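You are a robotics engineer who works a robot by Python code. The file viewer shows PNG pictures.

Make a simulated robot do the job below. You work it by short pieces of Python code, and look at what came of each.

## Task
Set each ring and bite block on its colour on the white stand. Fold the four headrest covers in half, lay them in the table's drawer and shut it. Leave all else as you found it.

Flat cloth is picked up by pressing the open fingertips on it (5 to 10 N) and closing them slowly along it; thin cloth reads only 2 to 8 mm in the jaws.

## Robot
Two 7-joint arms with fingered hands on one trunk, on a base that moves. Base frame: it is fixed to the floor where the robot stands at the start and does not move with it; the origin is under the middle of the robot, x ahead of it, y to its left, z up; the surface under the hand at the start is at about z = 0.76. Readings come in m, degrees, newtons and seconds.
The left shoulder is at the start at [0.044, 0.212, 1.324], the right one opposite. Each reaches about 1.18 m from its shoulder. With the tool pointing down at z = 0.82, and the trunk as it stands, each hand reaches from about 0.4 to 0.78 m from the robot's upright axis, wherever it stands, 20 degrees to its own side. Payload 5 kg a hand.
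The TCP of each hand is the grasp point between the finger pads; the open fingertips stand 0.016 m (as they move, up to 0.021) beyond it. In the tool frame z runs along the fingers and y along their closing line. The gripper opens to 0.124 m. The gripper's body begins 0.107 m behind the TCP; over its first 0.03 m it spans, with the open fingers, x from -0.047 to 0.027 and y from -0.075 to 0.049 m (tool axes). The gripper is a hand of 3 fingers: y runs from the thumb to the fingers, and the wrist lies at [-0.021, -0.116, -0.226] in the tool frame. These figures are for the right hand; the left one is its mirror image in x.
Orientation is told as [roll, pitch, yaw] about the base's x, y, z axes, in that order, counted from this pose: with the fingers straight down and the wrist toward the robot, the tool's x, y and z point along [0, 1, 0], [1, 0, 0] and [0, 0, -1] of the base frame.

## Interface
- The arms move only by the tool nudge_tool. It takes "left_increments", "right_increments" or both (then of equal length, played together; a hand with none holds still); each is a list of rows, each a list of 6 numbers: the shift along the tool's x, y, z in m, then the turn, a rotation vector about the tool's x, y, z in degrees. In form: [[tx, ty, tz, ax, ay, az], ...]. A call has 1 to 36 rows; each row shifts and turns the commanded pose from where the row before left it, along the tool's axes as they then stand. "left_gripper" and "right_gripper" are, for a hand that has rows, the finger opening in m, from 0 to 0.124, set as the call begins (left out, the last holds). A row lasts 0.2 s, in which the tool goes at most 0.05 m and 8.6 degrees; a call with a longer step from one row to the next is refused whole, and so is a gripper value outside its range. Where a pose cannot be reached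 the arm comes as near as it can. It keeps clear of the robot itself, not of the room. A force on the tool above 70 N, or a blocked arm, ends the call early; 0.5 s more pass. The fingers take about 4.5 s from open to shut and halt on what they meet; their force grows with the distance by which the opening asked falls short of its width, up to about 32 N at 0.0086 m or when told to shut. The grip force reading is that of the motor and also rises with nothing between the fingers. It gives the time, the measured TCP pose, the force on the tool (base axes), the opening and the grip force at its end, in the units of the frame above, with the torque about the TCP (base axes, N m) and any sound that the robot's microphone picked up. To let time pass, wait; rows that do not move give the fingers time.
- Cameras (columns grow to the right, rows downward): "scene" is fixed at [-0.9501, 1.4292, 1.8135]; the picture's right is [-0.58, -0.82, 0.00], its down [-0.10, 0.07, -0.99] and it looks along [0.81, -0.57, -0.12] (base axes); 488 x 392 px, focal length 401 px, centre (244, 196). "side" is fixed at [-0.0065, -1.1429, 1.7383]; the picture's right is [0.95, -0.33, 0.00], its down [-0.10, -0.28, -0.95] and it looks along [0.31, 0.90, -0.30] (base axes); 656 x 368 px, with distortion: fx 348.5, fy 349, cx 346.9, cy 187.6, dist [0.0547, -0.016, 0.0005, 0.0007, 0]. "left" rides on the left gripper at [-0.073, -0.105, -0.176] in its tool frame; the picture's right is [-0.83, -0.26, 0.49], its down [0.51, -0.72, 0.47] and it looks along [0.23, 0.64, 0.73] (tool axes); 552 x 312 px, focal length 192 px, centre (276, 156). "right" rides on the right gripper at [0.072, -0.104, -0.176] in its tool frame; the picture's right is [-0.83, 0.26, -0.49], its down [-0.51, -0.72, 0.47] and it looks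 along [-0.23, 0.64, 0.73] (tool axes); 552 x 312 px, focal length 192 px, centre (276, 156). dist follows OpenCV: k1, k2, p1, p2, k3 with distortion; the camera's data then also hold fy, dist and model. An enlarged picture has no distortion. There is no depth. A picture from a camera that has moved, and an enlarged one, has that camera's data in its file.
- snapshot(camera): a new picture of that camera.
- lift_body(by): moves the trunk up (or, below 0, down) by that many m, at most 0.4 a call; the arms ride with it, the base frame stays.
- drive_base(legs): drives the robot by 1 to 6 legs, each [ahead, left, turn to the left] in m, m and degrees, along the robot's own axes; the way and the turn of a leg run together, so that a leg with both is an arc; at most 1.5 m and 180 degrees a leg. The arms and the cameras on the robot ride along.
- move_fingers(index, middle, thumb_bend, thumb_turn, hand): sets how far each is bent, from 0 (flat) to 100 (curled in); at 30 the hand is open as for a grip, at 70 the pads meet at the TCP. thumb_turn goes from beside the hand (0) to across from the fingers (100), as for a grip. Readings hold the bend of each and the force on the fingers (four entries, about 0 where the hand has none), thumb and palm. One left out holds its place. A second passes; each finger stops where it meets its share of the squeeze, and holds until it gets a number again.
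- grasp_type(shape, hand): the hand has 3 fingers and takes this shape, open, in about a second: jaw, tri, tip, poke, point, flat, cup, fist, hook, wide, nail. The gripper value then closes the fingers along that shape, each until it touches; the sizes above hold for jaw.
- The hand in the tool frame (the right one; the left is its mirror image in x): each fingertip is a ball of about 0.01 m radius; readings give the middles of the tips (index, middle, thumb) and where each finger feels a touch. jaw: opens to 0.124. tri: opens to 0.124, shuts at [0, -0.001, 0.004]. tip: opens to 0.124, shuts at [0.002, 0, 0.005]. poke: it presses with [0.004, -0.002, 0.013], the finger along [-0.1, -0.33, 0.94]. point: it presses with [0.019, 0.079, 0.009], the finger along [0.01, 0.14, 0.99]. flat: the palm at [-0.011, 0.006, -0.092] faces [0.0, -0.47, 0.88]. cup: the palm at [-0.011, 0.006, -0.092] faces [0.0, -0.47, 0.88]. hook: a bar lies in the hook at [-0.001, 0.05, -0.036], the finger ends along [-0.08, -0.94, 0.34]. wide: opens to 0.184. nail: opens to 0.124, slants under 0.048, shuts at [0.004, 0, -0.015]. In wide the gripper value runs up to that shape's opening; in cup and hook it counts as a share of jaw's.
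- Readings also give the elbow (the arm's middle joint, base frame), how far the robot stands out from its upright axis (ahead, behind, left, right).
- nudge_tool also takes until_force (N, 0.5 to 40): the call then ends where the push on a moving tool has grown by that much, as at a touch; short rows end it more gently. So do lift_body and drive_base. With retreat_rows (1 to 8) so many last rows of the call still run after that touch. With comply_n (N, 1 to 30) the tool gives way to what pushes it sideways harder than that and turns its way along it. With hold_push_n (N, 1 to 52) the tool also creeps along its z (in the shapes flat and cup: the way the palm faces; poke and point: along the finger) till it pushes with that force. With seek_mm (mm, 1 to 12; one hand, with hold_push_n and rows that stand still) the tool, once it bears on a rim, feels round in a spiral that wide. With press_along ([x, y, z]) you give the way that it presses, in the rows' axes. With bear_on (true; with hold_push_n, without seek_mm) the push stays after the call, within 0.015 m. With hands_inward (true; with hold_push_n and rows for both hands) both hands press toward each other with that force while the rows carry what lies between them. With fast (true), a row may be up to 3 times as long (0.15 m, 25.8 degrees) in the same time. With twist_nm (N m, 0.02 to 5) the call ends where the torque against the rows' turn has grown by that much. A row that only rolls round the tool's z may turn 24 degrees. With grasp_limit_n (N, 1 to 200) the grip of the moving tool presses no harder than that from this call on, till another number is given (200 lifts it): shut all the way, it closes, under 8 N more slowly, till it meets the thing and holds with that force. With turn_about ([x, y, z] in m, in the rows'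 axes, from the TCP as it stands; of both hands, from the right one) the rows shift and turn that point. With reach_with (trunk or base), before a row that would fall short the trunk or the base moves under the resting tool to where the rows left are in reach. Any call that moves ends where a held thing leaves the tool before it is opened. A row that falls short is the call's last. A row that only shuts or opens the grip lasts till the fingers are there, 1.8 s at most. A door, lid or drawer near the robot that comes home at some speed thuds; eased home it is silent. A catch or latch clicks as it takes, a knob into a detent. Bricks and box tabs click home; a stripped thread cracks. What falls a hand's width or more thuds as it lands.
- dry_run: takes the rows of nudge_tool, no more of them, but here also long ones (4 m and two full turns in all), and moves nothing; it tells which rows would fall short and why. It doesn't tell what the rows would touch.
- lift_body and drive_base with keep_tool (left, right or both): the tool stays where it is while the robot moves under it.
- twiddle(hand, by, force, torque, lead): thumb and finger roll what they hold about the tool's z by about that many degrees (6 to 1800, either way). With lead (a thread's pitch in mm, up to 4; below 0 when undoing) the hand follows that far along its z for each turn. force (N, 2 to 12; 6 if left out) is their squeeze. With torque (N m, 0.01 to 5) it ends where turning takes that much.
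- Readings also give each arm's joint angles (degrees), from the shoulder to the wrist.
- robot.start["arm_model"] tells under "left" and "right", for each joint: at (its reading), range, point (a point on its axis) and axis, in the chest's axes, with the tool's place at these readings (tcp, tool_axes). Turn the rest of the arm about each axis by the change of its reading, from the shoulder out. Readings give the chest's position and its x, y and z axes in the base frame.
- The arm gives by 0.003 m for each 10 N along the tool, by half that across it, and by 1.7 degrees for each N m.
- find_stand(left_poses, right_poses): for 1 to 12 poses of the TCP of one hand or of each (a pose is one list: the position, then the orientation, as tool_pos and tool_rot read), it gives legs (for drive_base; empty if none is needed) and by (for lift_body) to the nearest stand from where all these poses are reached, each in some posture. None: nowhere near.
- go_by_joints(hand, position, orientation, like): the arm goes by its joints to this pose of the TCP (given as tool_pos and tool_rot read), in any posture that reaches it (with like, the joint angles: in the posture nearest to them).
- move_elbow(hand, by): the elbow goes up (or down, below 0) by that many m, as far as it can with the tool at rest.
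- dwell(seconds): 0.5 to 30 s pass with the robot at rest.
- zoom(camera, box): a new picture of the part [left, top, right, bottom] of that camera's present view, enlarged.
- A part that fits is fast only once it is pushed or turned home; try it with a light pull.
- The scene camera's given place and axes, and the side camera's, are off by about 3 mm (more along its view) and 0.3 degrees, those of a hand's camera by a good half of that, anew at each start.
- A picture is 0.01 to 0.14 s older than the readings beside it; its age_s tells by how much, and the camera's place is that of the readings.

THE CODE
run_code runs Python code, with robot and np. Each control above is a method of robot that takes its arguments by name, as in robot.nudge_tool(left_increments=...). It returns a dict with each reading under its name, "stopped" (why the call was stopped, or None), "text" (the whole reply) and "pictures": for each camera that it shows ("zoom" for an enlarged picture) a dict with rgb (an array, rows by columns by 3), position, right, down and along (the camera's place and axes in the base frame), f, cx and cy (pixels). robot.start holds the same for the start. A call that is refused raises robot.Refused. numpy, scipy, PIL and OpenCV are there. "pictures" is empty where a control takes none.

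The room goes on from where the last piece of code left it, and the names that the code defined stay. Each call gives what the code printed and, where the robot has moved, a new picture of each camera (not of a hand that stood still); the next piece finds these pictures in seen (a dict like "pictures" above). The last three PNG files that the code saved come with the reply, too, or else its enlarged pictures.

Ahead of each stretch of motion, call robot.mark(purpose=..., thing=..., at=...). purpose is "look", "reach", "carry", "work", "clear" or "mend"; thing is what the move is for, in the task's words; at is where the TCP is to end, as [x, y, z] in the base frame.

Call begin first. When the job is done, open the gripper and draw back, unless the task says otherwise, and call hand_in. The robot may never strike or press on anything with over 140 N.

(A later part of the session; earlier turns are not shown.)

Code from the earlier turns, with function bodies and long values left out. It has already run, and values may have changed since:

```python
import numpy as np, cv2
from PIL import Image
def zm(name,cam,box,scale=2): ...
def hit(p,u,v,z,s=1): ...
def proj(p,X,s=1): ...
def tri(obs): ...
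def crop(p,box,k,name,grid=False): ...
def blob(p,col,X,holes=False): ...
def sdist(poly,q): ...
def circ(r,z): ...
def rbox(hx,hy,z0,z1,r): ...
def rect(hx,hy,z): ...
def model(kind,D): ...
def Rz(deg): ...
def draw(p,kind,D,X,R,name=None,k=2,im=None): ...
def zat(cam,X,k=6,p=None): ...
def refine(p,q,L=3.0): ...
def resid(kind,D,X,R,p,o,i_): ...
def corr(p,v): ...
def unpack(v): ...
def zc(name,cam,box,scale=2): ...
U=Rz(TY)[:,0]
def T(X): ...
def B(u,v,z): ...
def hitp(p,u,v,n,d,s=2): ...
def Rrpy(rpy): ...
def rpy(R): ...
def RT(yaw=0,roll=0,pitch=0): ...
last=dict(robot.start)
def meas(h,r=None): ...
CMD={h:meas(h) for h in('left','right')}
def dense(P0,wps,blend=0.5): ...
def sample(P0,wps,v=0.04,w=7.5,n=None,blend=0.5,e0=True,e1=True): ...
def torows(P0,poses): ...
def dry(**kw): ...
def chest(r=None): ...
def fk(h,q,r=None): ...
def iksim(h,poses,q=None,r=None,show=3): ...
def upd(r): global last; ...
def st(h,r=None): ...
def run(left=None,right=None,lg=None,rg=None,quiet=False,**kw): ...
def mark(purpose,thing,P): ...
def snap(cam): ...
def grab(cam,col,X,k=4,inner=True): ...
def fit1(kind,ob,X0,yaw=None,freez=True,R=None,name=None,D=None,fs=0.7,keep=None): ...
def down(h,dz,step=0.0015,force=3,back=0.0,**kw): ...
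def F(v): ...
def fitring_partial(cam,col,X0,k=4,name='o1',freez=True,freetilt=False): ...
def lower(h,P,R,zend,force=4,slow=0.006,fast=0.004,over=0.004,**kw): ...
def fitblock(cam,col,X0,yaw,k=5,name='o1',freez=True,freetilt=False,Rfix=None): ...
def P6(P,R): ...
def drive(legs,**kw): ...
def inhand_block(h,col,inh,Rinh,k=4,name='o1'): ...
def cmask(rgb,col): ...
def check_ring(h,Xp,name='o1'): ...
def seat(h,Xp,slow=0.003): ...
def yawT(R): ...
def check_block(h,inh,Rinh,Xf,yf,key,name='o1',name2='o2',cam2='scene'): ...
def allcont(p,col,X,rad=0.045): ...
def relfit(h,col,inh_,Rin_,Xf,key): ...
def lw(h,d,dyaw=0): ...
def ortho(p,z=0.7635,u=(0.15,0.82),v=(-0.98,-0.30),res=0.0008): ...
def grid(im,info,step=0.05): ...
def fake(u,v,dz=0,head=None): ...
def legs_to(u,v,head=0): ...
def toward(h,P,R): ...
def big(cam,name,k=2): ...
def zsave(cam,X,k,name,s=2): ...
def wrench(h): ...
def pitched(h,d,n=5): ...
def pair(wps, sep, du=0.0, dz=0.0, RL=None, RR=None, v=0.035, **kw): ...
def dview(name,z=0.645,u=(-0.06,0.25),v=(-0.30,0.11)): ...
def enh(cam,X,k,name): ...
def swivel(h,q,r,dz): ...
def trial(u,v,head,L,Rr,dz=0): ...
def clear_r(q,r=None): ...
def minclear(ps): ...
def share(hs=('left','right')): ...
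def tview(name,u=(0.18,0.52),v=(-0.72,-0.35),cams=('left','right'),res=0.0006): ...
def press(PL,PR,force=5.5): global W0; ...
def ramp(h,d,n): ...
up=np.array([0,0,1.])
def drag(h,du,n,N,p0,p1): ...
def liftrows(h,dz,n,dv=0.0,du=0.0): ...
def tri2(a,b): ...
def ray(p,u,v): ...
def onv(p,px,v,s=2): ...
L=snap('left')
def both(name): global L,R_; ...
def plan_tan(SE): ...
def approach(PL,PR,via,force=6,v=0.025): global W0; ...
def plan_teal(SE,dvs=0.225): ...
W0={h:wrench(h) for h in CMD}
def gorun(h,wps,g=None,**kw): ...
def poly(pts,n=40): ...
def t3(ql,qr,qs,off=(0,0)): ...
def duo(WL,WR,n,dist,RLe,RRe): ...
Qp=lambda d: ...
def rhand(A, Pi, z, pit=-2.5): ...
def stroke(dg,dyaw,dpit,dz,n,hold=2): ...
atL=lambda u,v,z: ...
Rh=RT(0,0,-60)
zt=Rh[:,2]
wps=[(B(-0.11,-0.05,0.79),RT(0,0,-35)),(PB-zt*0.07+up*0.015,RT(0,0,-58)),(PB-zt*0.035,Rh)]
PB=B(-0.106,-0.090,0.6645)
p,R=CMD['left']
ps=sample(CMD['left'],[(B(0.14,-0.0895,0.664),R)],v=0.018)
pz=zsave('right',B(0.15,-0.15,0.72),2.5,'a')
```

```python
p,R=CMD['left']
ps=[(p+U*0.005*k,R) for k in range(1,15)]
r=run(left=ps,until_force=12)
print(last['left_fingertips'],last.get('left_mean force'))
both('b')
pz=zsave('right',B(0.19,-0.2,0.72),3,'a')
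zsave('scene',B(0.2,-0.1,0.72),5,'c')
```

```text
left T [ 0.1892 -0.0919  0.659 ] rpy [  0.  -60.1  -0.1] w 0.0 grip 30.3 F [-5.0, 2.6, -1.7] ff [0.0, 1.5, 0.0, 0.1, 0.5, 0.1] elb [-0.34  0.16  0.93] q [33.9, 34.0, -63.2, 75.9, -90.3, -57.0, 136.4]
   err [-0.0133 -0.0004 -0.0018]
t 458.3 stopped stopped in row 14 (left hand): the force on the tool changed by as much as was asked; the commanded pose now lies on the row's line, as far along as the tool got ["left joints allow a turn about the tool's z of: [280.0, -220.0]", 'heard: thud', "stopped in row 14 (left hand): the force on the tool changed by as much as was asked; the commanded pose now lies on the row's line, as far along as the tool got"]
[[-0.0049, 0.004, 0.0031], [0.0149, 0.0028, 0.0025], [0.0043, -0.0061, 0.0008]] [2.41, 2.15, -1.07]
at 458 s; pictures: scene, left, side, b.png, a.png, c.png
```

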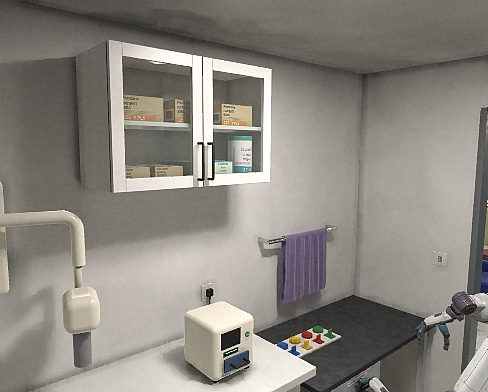

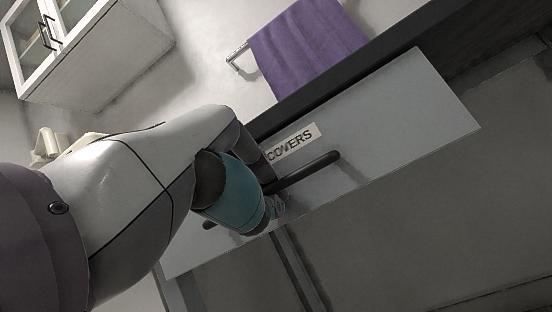

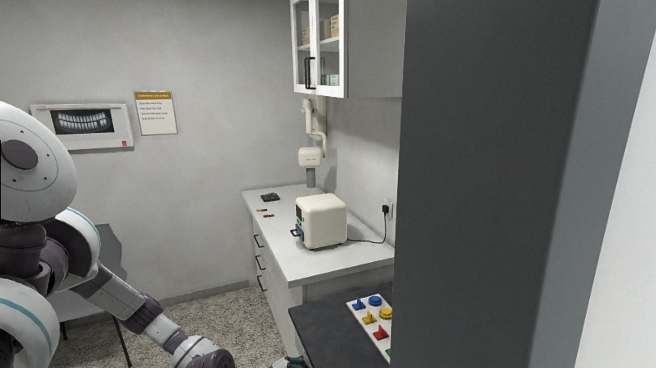

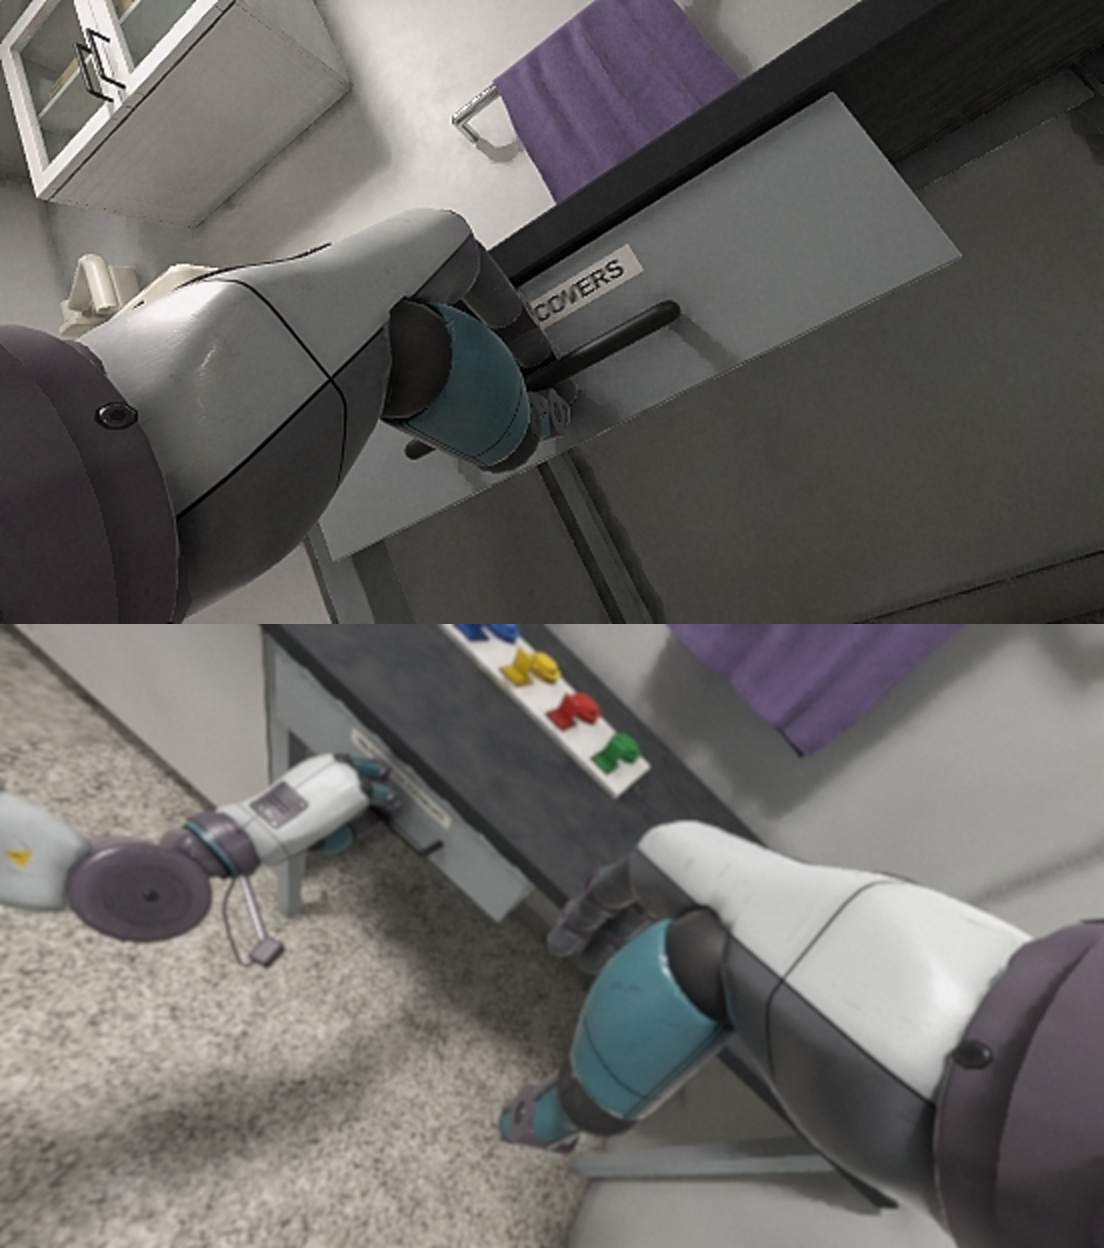

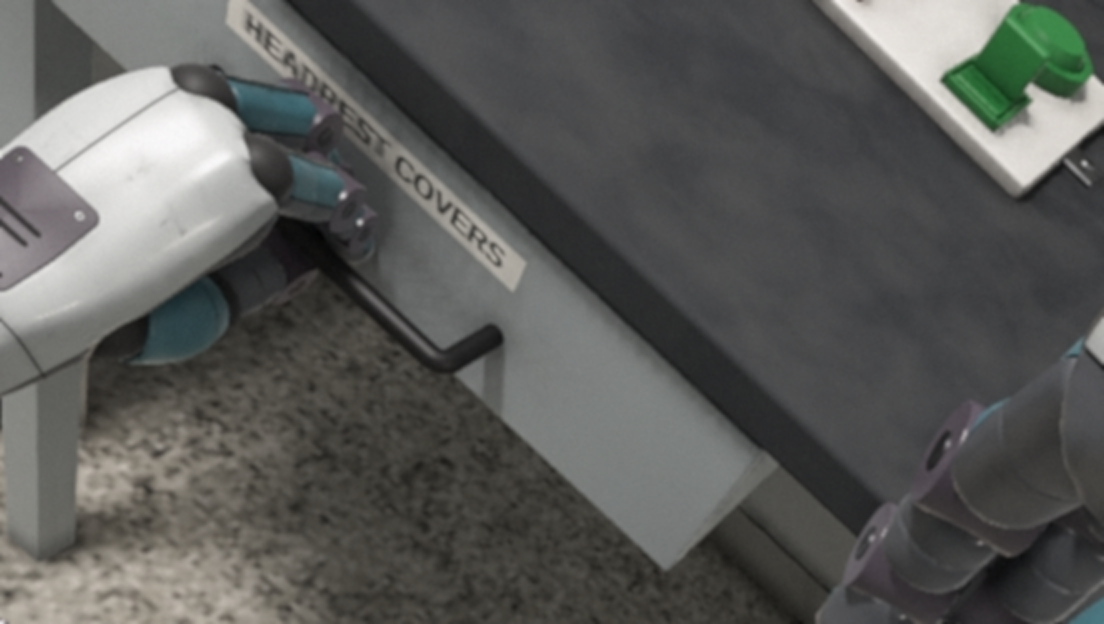

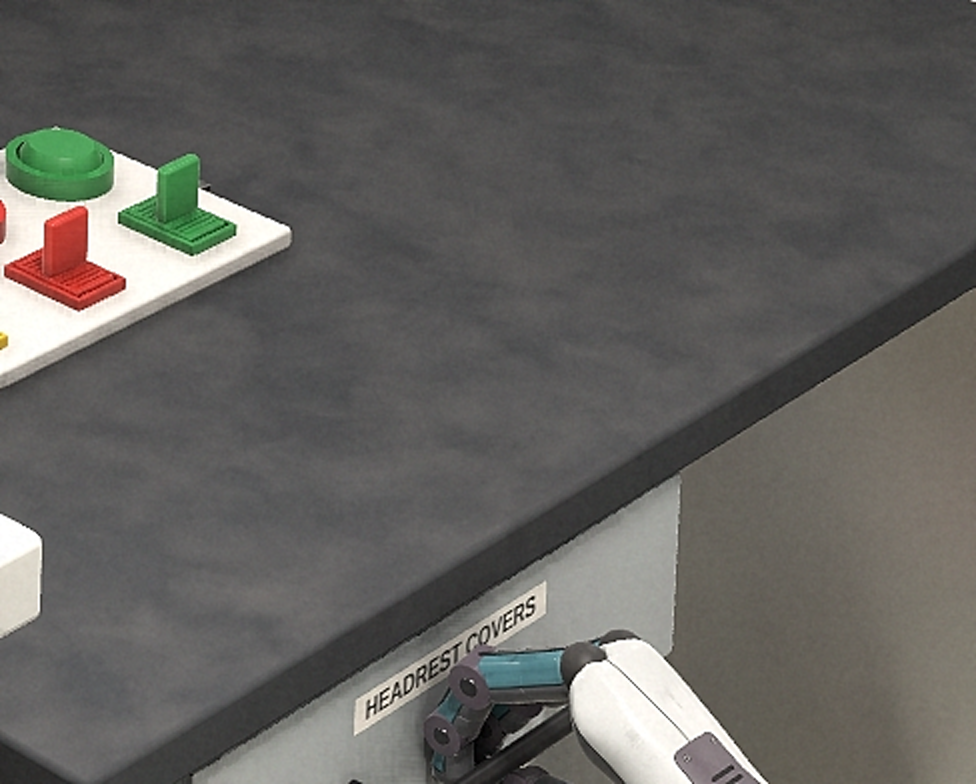

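```python
CMD['left']=meas('left'); p,R=CMD['left']
ps=[(p,R)]*2+[(p-U*0.0024*k+up*0.0012*k,R) for k in range(1,7)]+[(p-U*0.0144+up*0.0072,R)]
mark('clear','drawer handle',B(0.10,-0.09,0.71))
r=run(left=ps,lg=0.04,grasp_limit_n=200)
print(last['left_fingertips'])
pz=zsave('right',B(0.19,-0.2,0.72),3,'a')
zsave('left',B(0.18,-0.11,0.67),2.5,'b')
```

```text
left T [ 0.1723 -0.0922  0.6667] rpy [  0.1 -60.2  -0.2] w 0.0422 grip 0.2 F [-9.5, 0.6, -2.9] ff [7.8, 2.1, 0.0, 0.1, 0.1, 0.0] elb [-0.35  0.17  0.94] q [32.4, 35.4, -62.9, 79.1, -90.0, -57.6, 135.0]
   err [-0.0026 -0.0003  0.0005]
t 461.9 stopped None ["left joints allow a turn about the tool's z of: [280.0, -220.0]"]
[[-0.0092, 0.0339, 0.0053], [0.0159, 0.0345, 0.0051], [0.0003, -0.0311, 0.0047]]
at 462 s; pictures: scene, left, side, a.png, b.png
```

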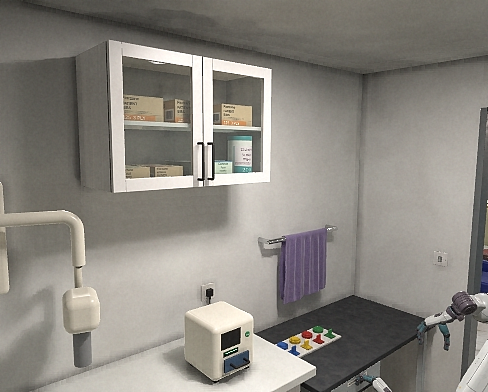

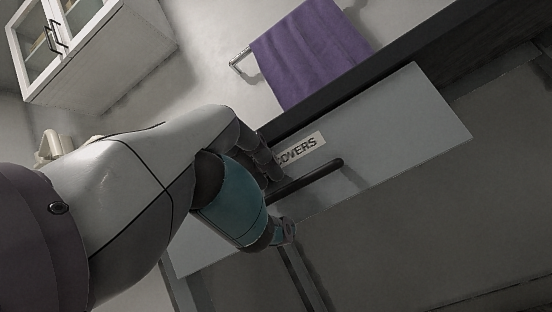

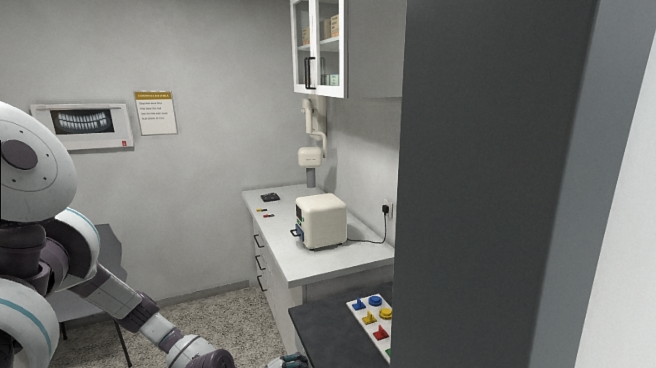

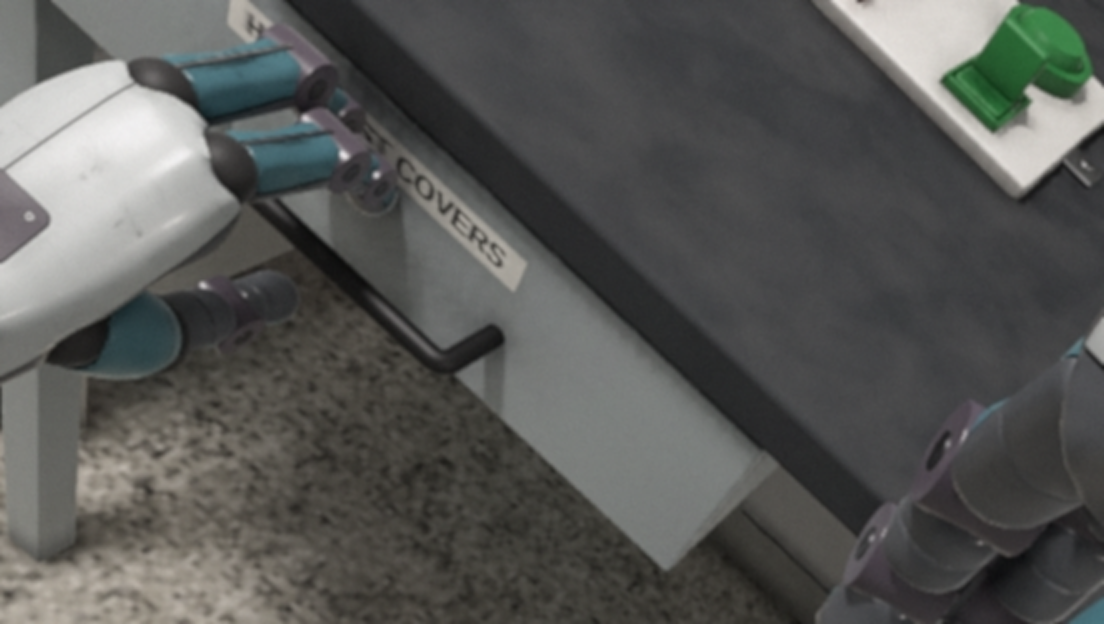

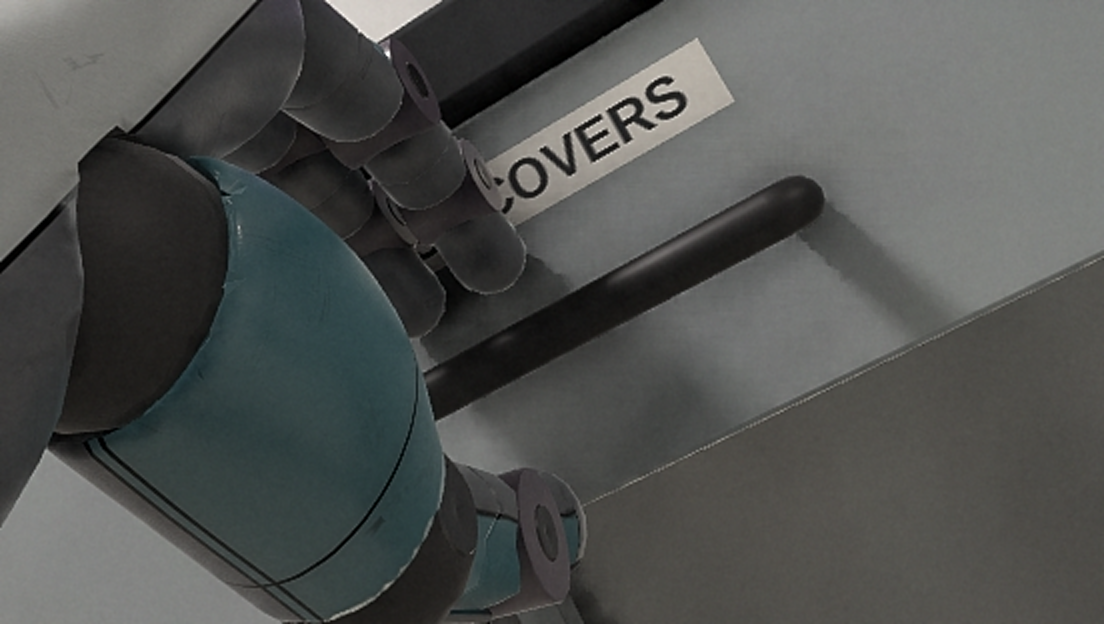

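```python
p,R=CMD['left']
mark('clear','drawer handle',B(0.0,-0.05,0.84))
a=sample(CMD['left'],[(p-zt*0.055,R)],n=4,e1=False)
run(left=a,quiet=True)
b=sample(CMD['left'],[(B(0.05,-0.075,0.76),RT(0,0,-45)),(B(0.0,-0.05,0.86),RT(-5,0,-20))],v=0.03)
run(left=b,lg=0.09)
both('b')
pz=zsave('right',B(0.19,-0.2,0.72),3,'a')
zsave('scene',B(0.42,-0.12,0.78),4.2,'c')
```

```text
t 463.9 stopped None ["left joints allow a turn about the tool's z of: [80.0, -210.0]"]
left T [ 0.0023 -0.0502  0.8616] rpy [  0.2 -19.6  -5. ] w 0.092 grip 0.0 F [0.1, 0.9, -0.8] ff [0.1, 0.0, 0.0, 0.1, 0.0, 0.0] elb [-0.4   0.36  1.14] q [32.7, 69.4, -56.8, 135.5, -10.6, -57.2, 80.8]
   err [ 0.0023 -0.0002  0.0016]
t 466.6 stopped None ["left joints allow a turn about the tool's z of: [50.0, -130.0]"]
at 467 s; pictures: scene, left, side, b.png, a.png, c.png
```

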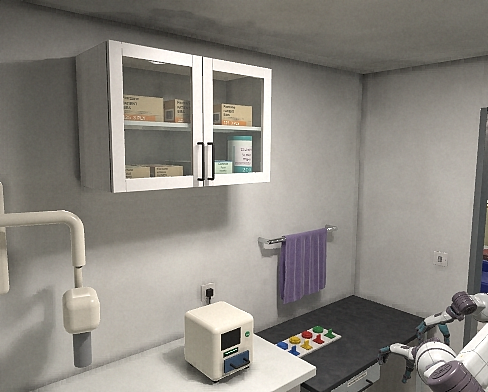

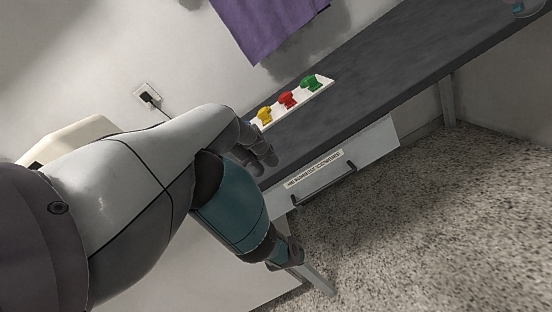

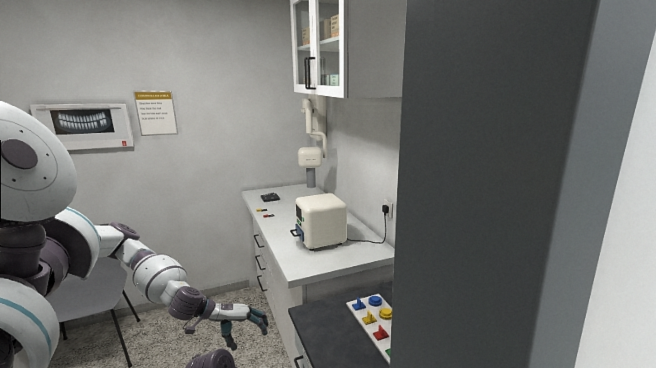

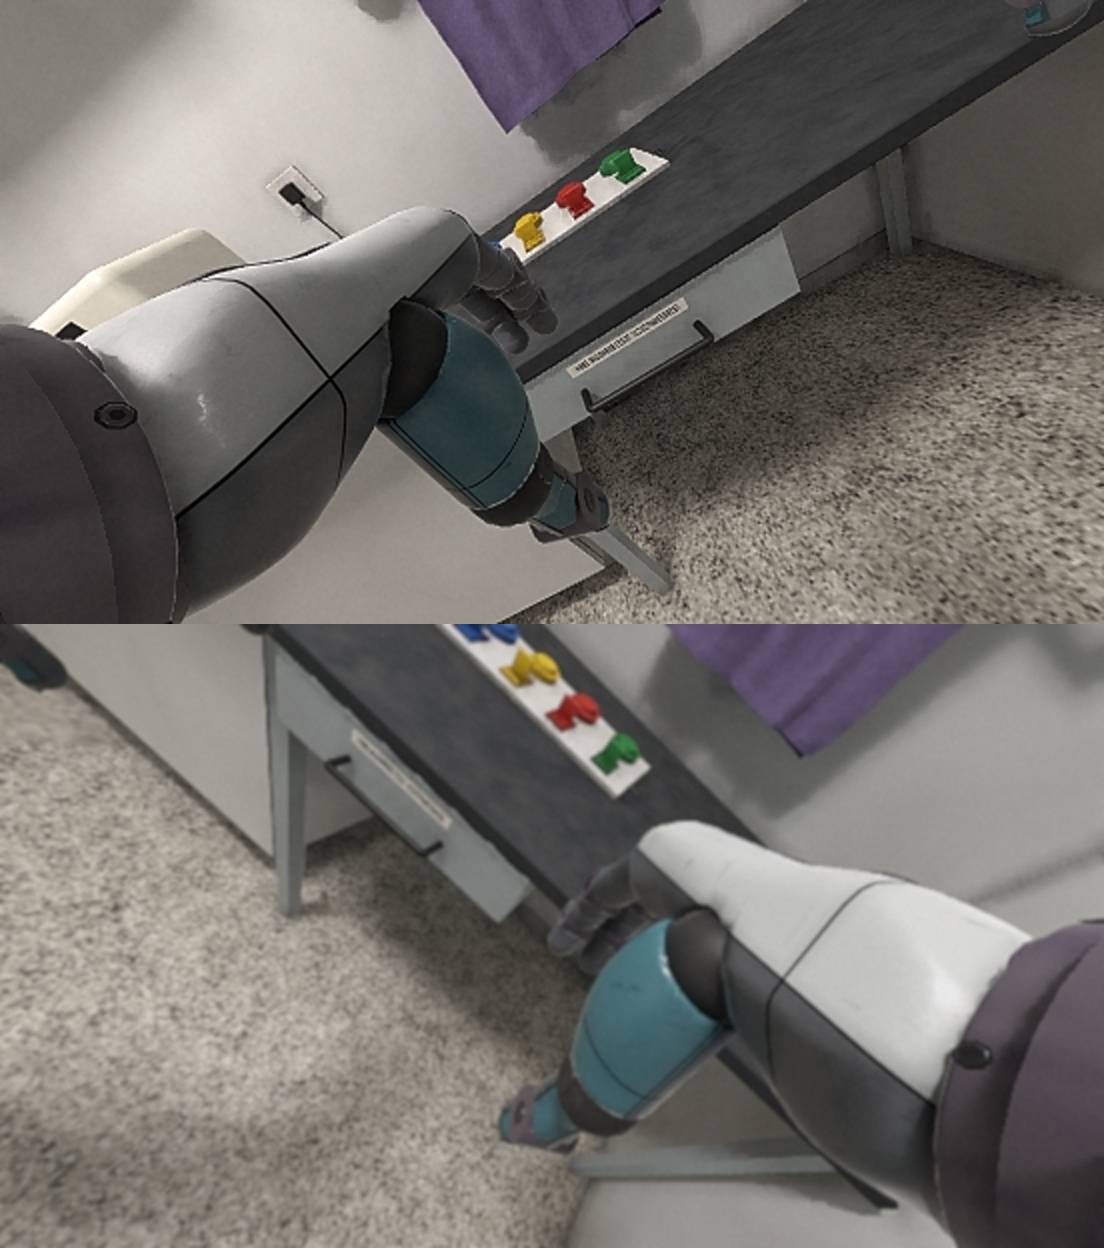

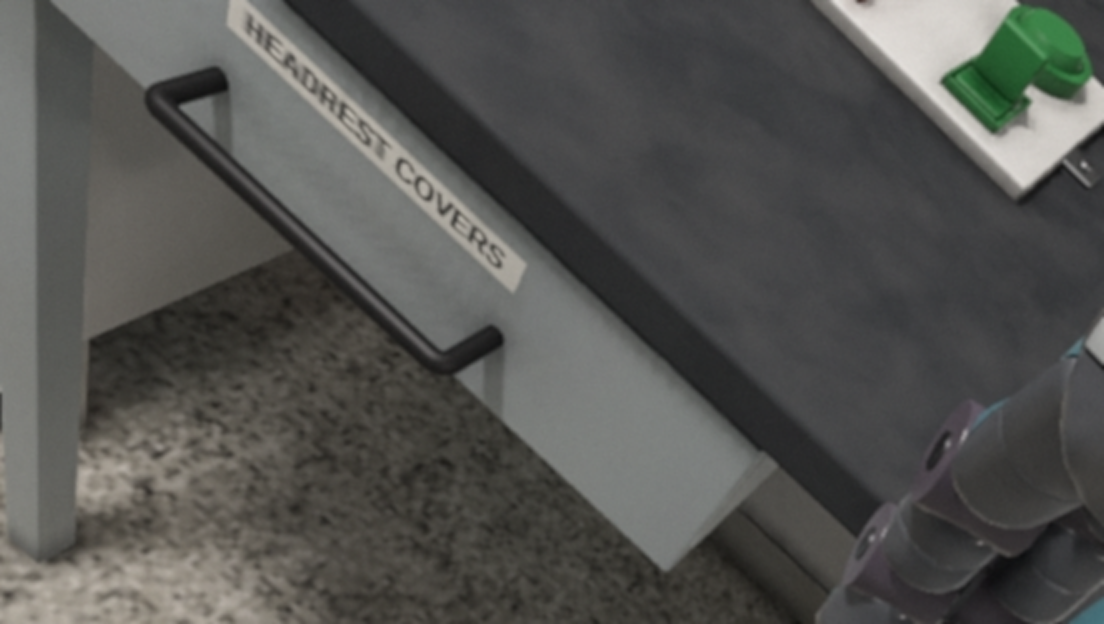

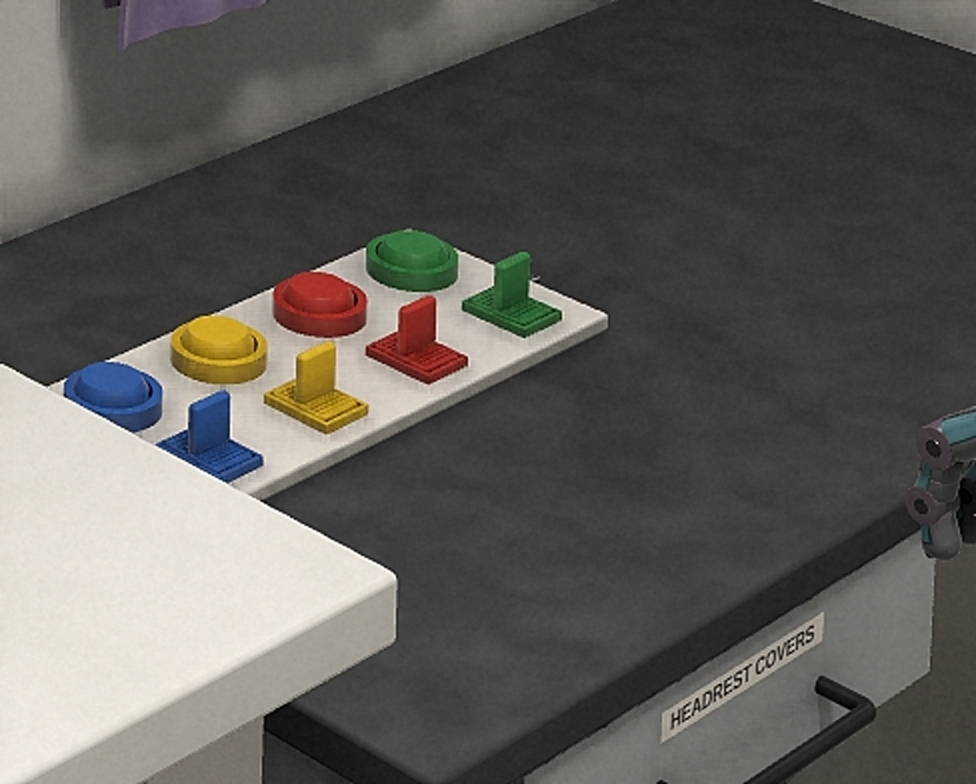

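```python
rows=[]
for c in('scene','side'):
    a=robot.start['pictures'][c]['rgb']; b=snap(c)['rgb']
    im=np.hstack([a,b]); rows.append(cv2.resize(im,(1400,int(im.shape[0]*1400/im.shape[1])),interpolation=cv2.INTER_CUBIC))
Image.fromarray(np.vstack(rows)).save('a.png')
zsave('side',B(0.5,0.0,0.78),6,'b')
```

```text
at 467 s; pictures: a.png, b.png
```

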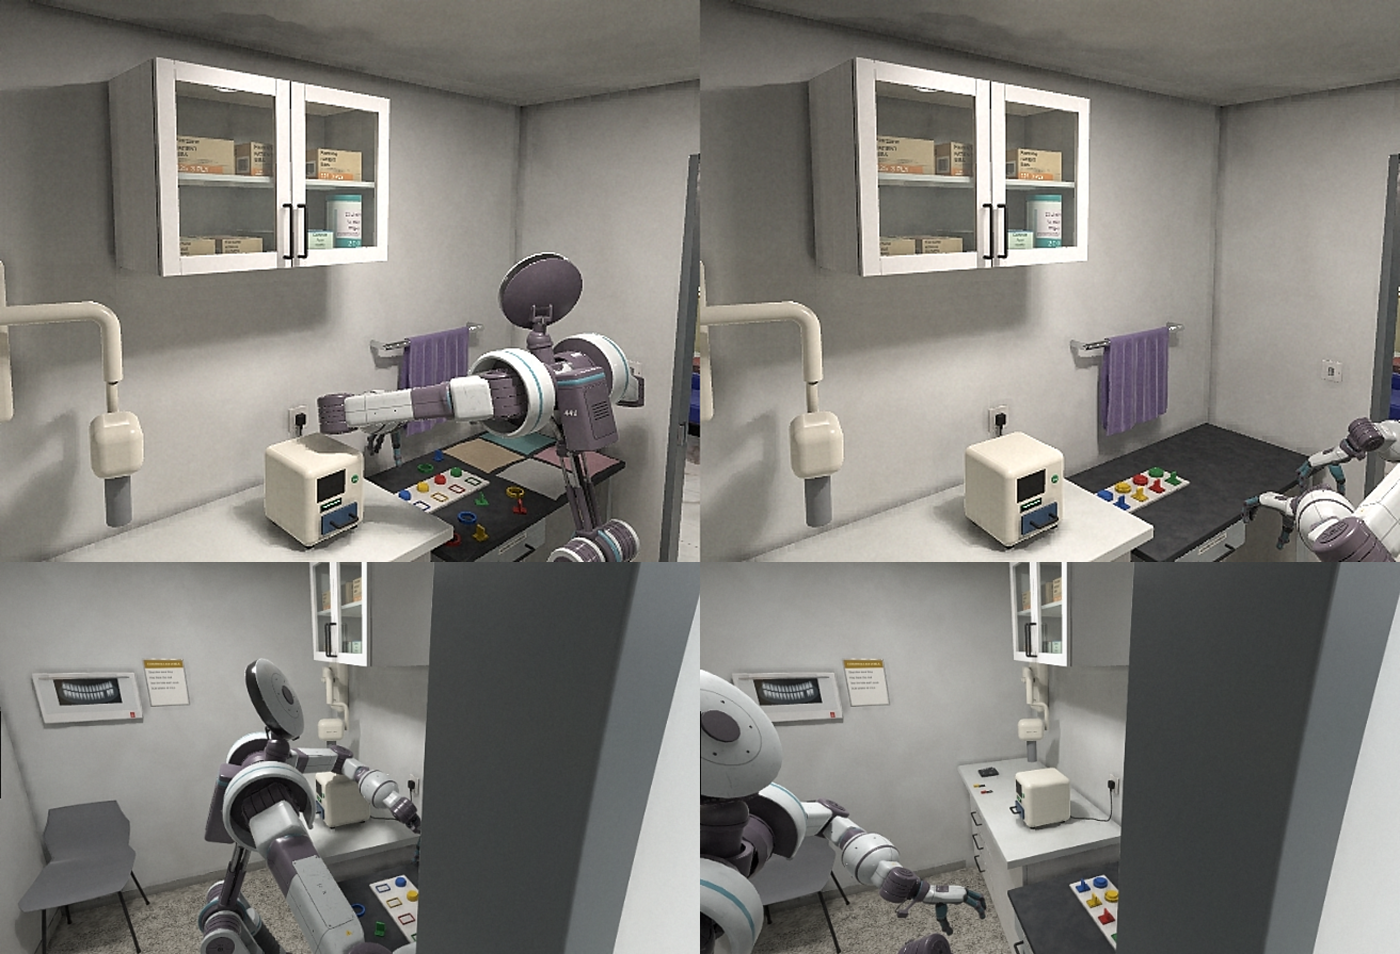

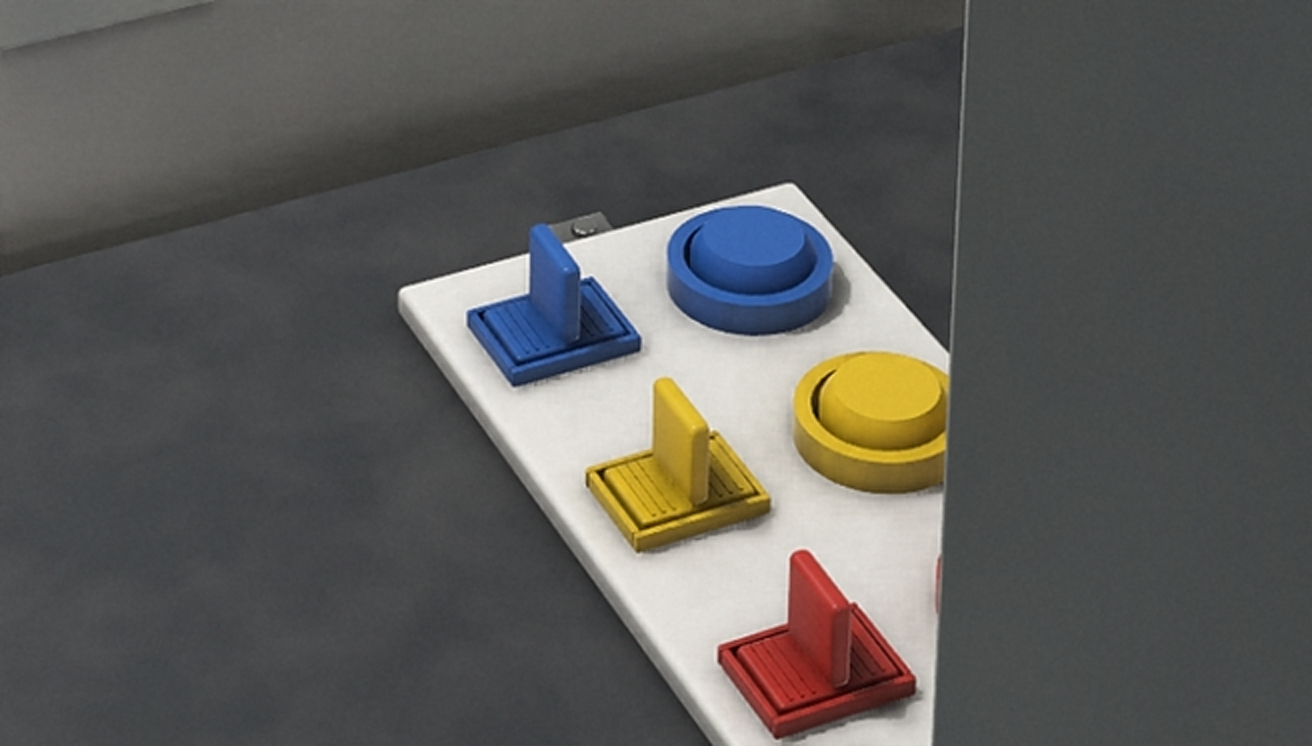

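Request:
hand_in()

```text
Handed in.
```

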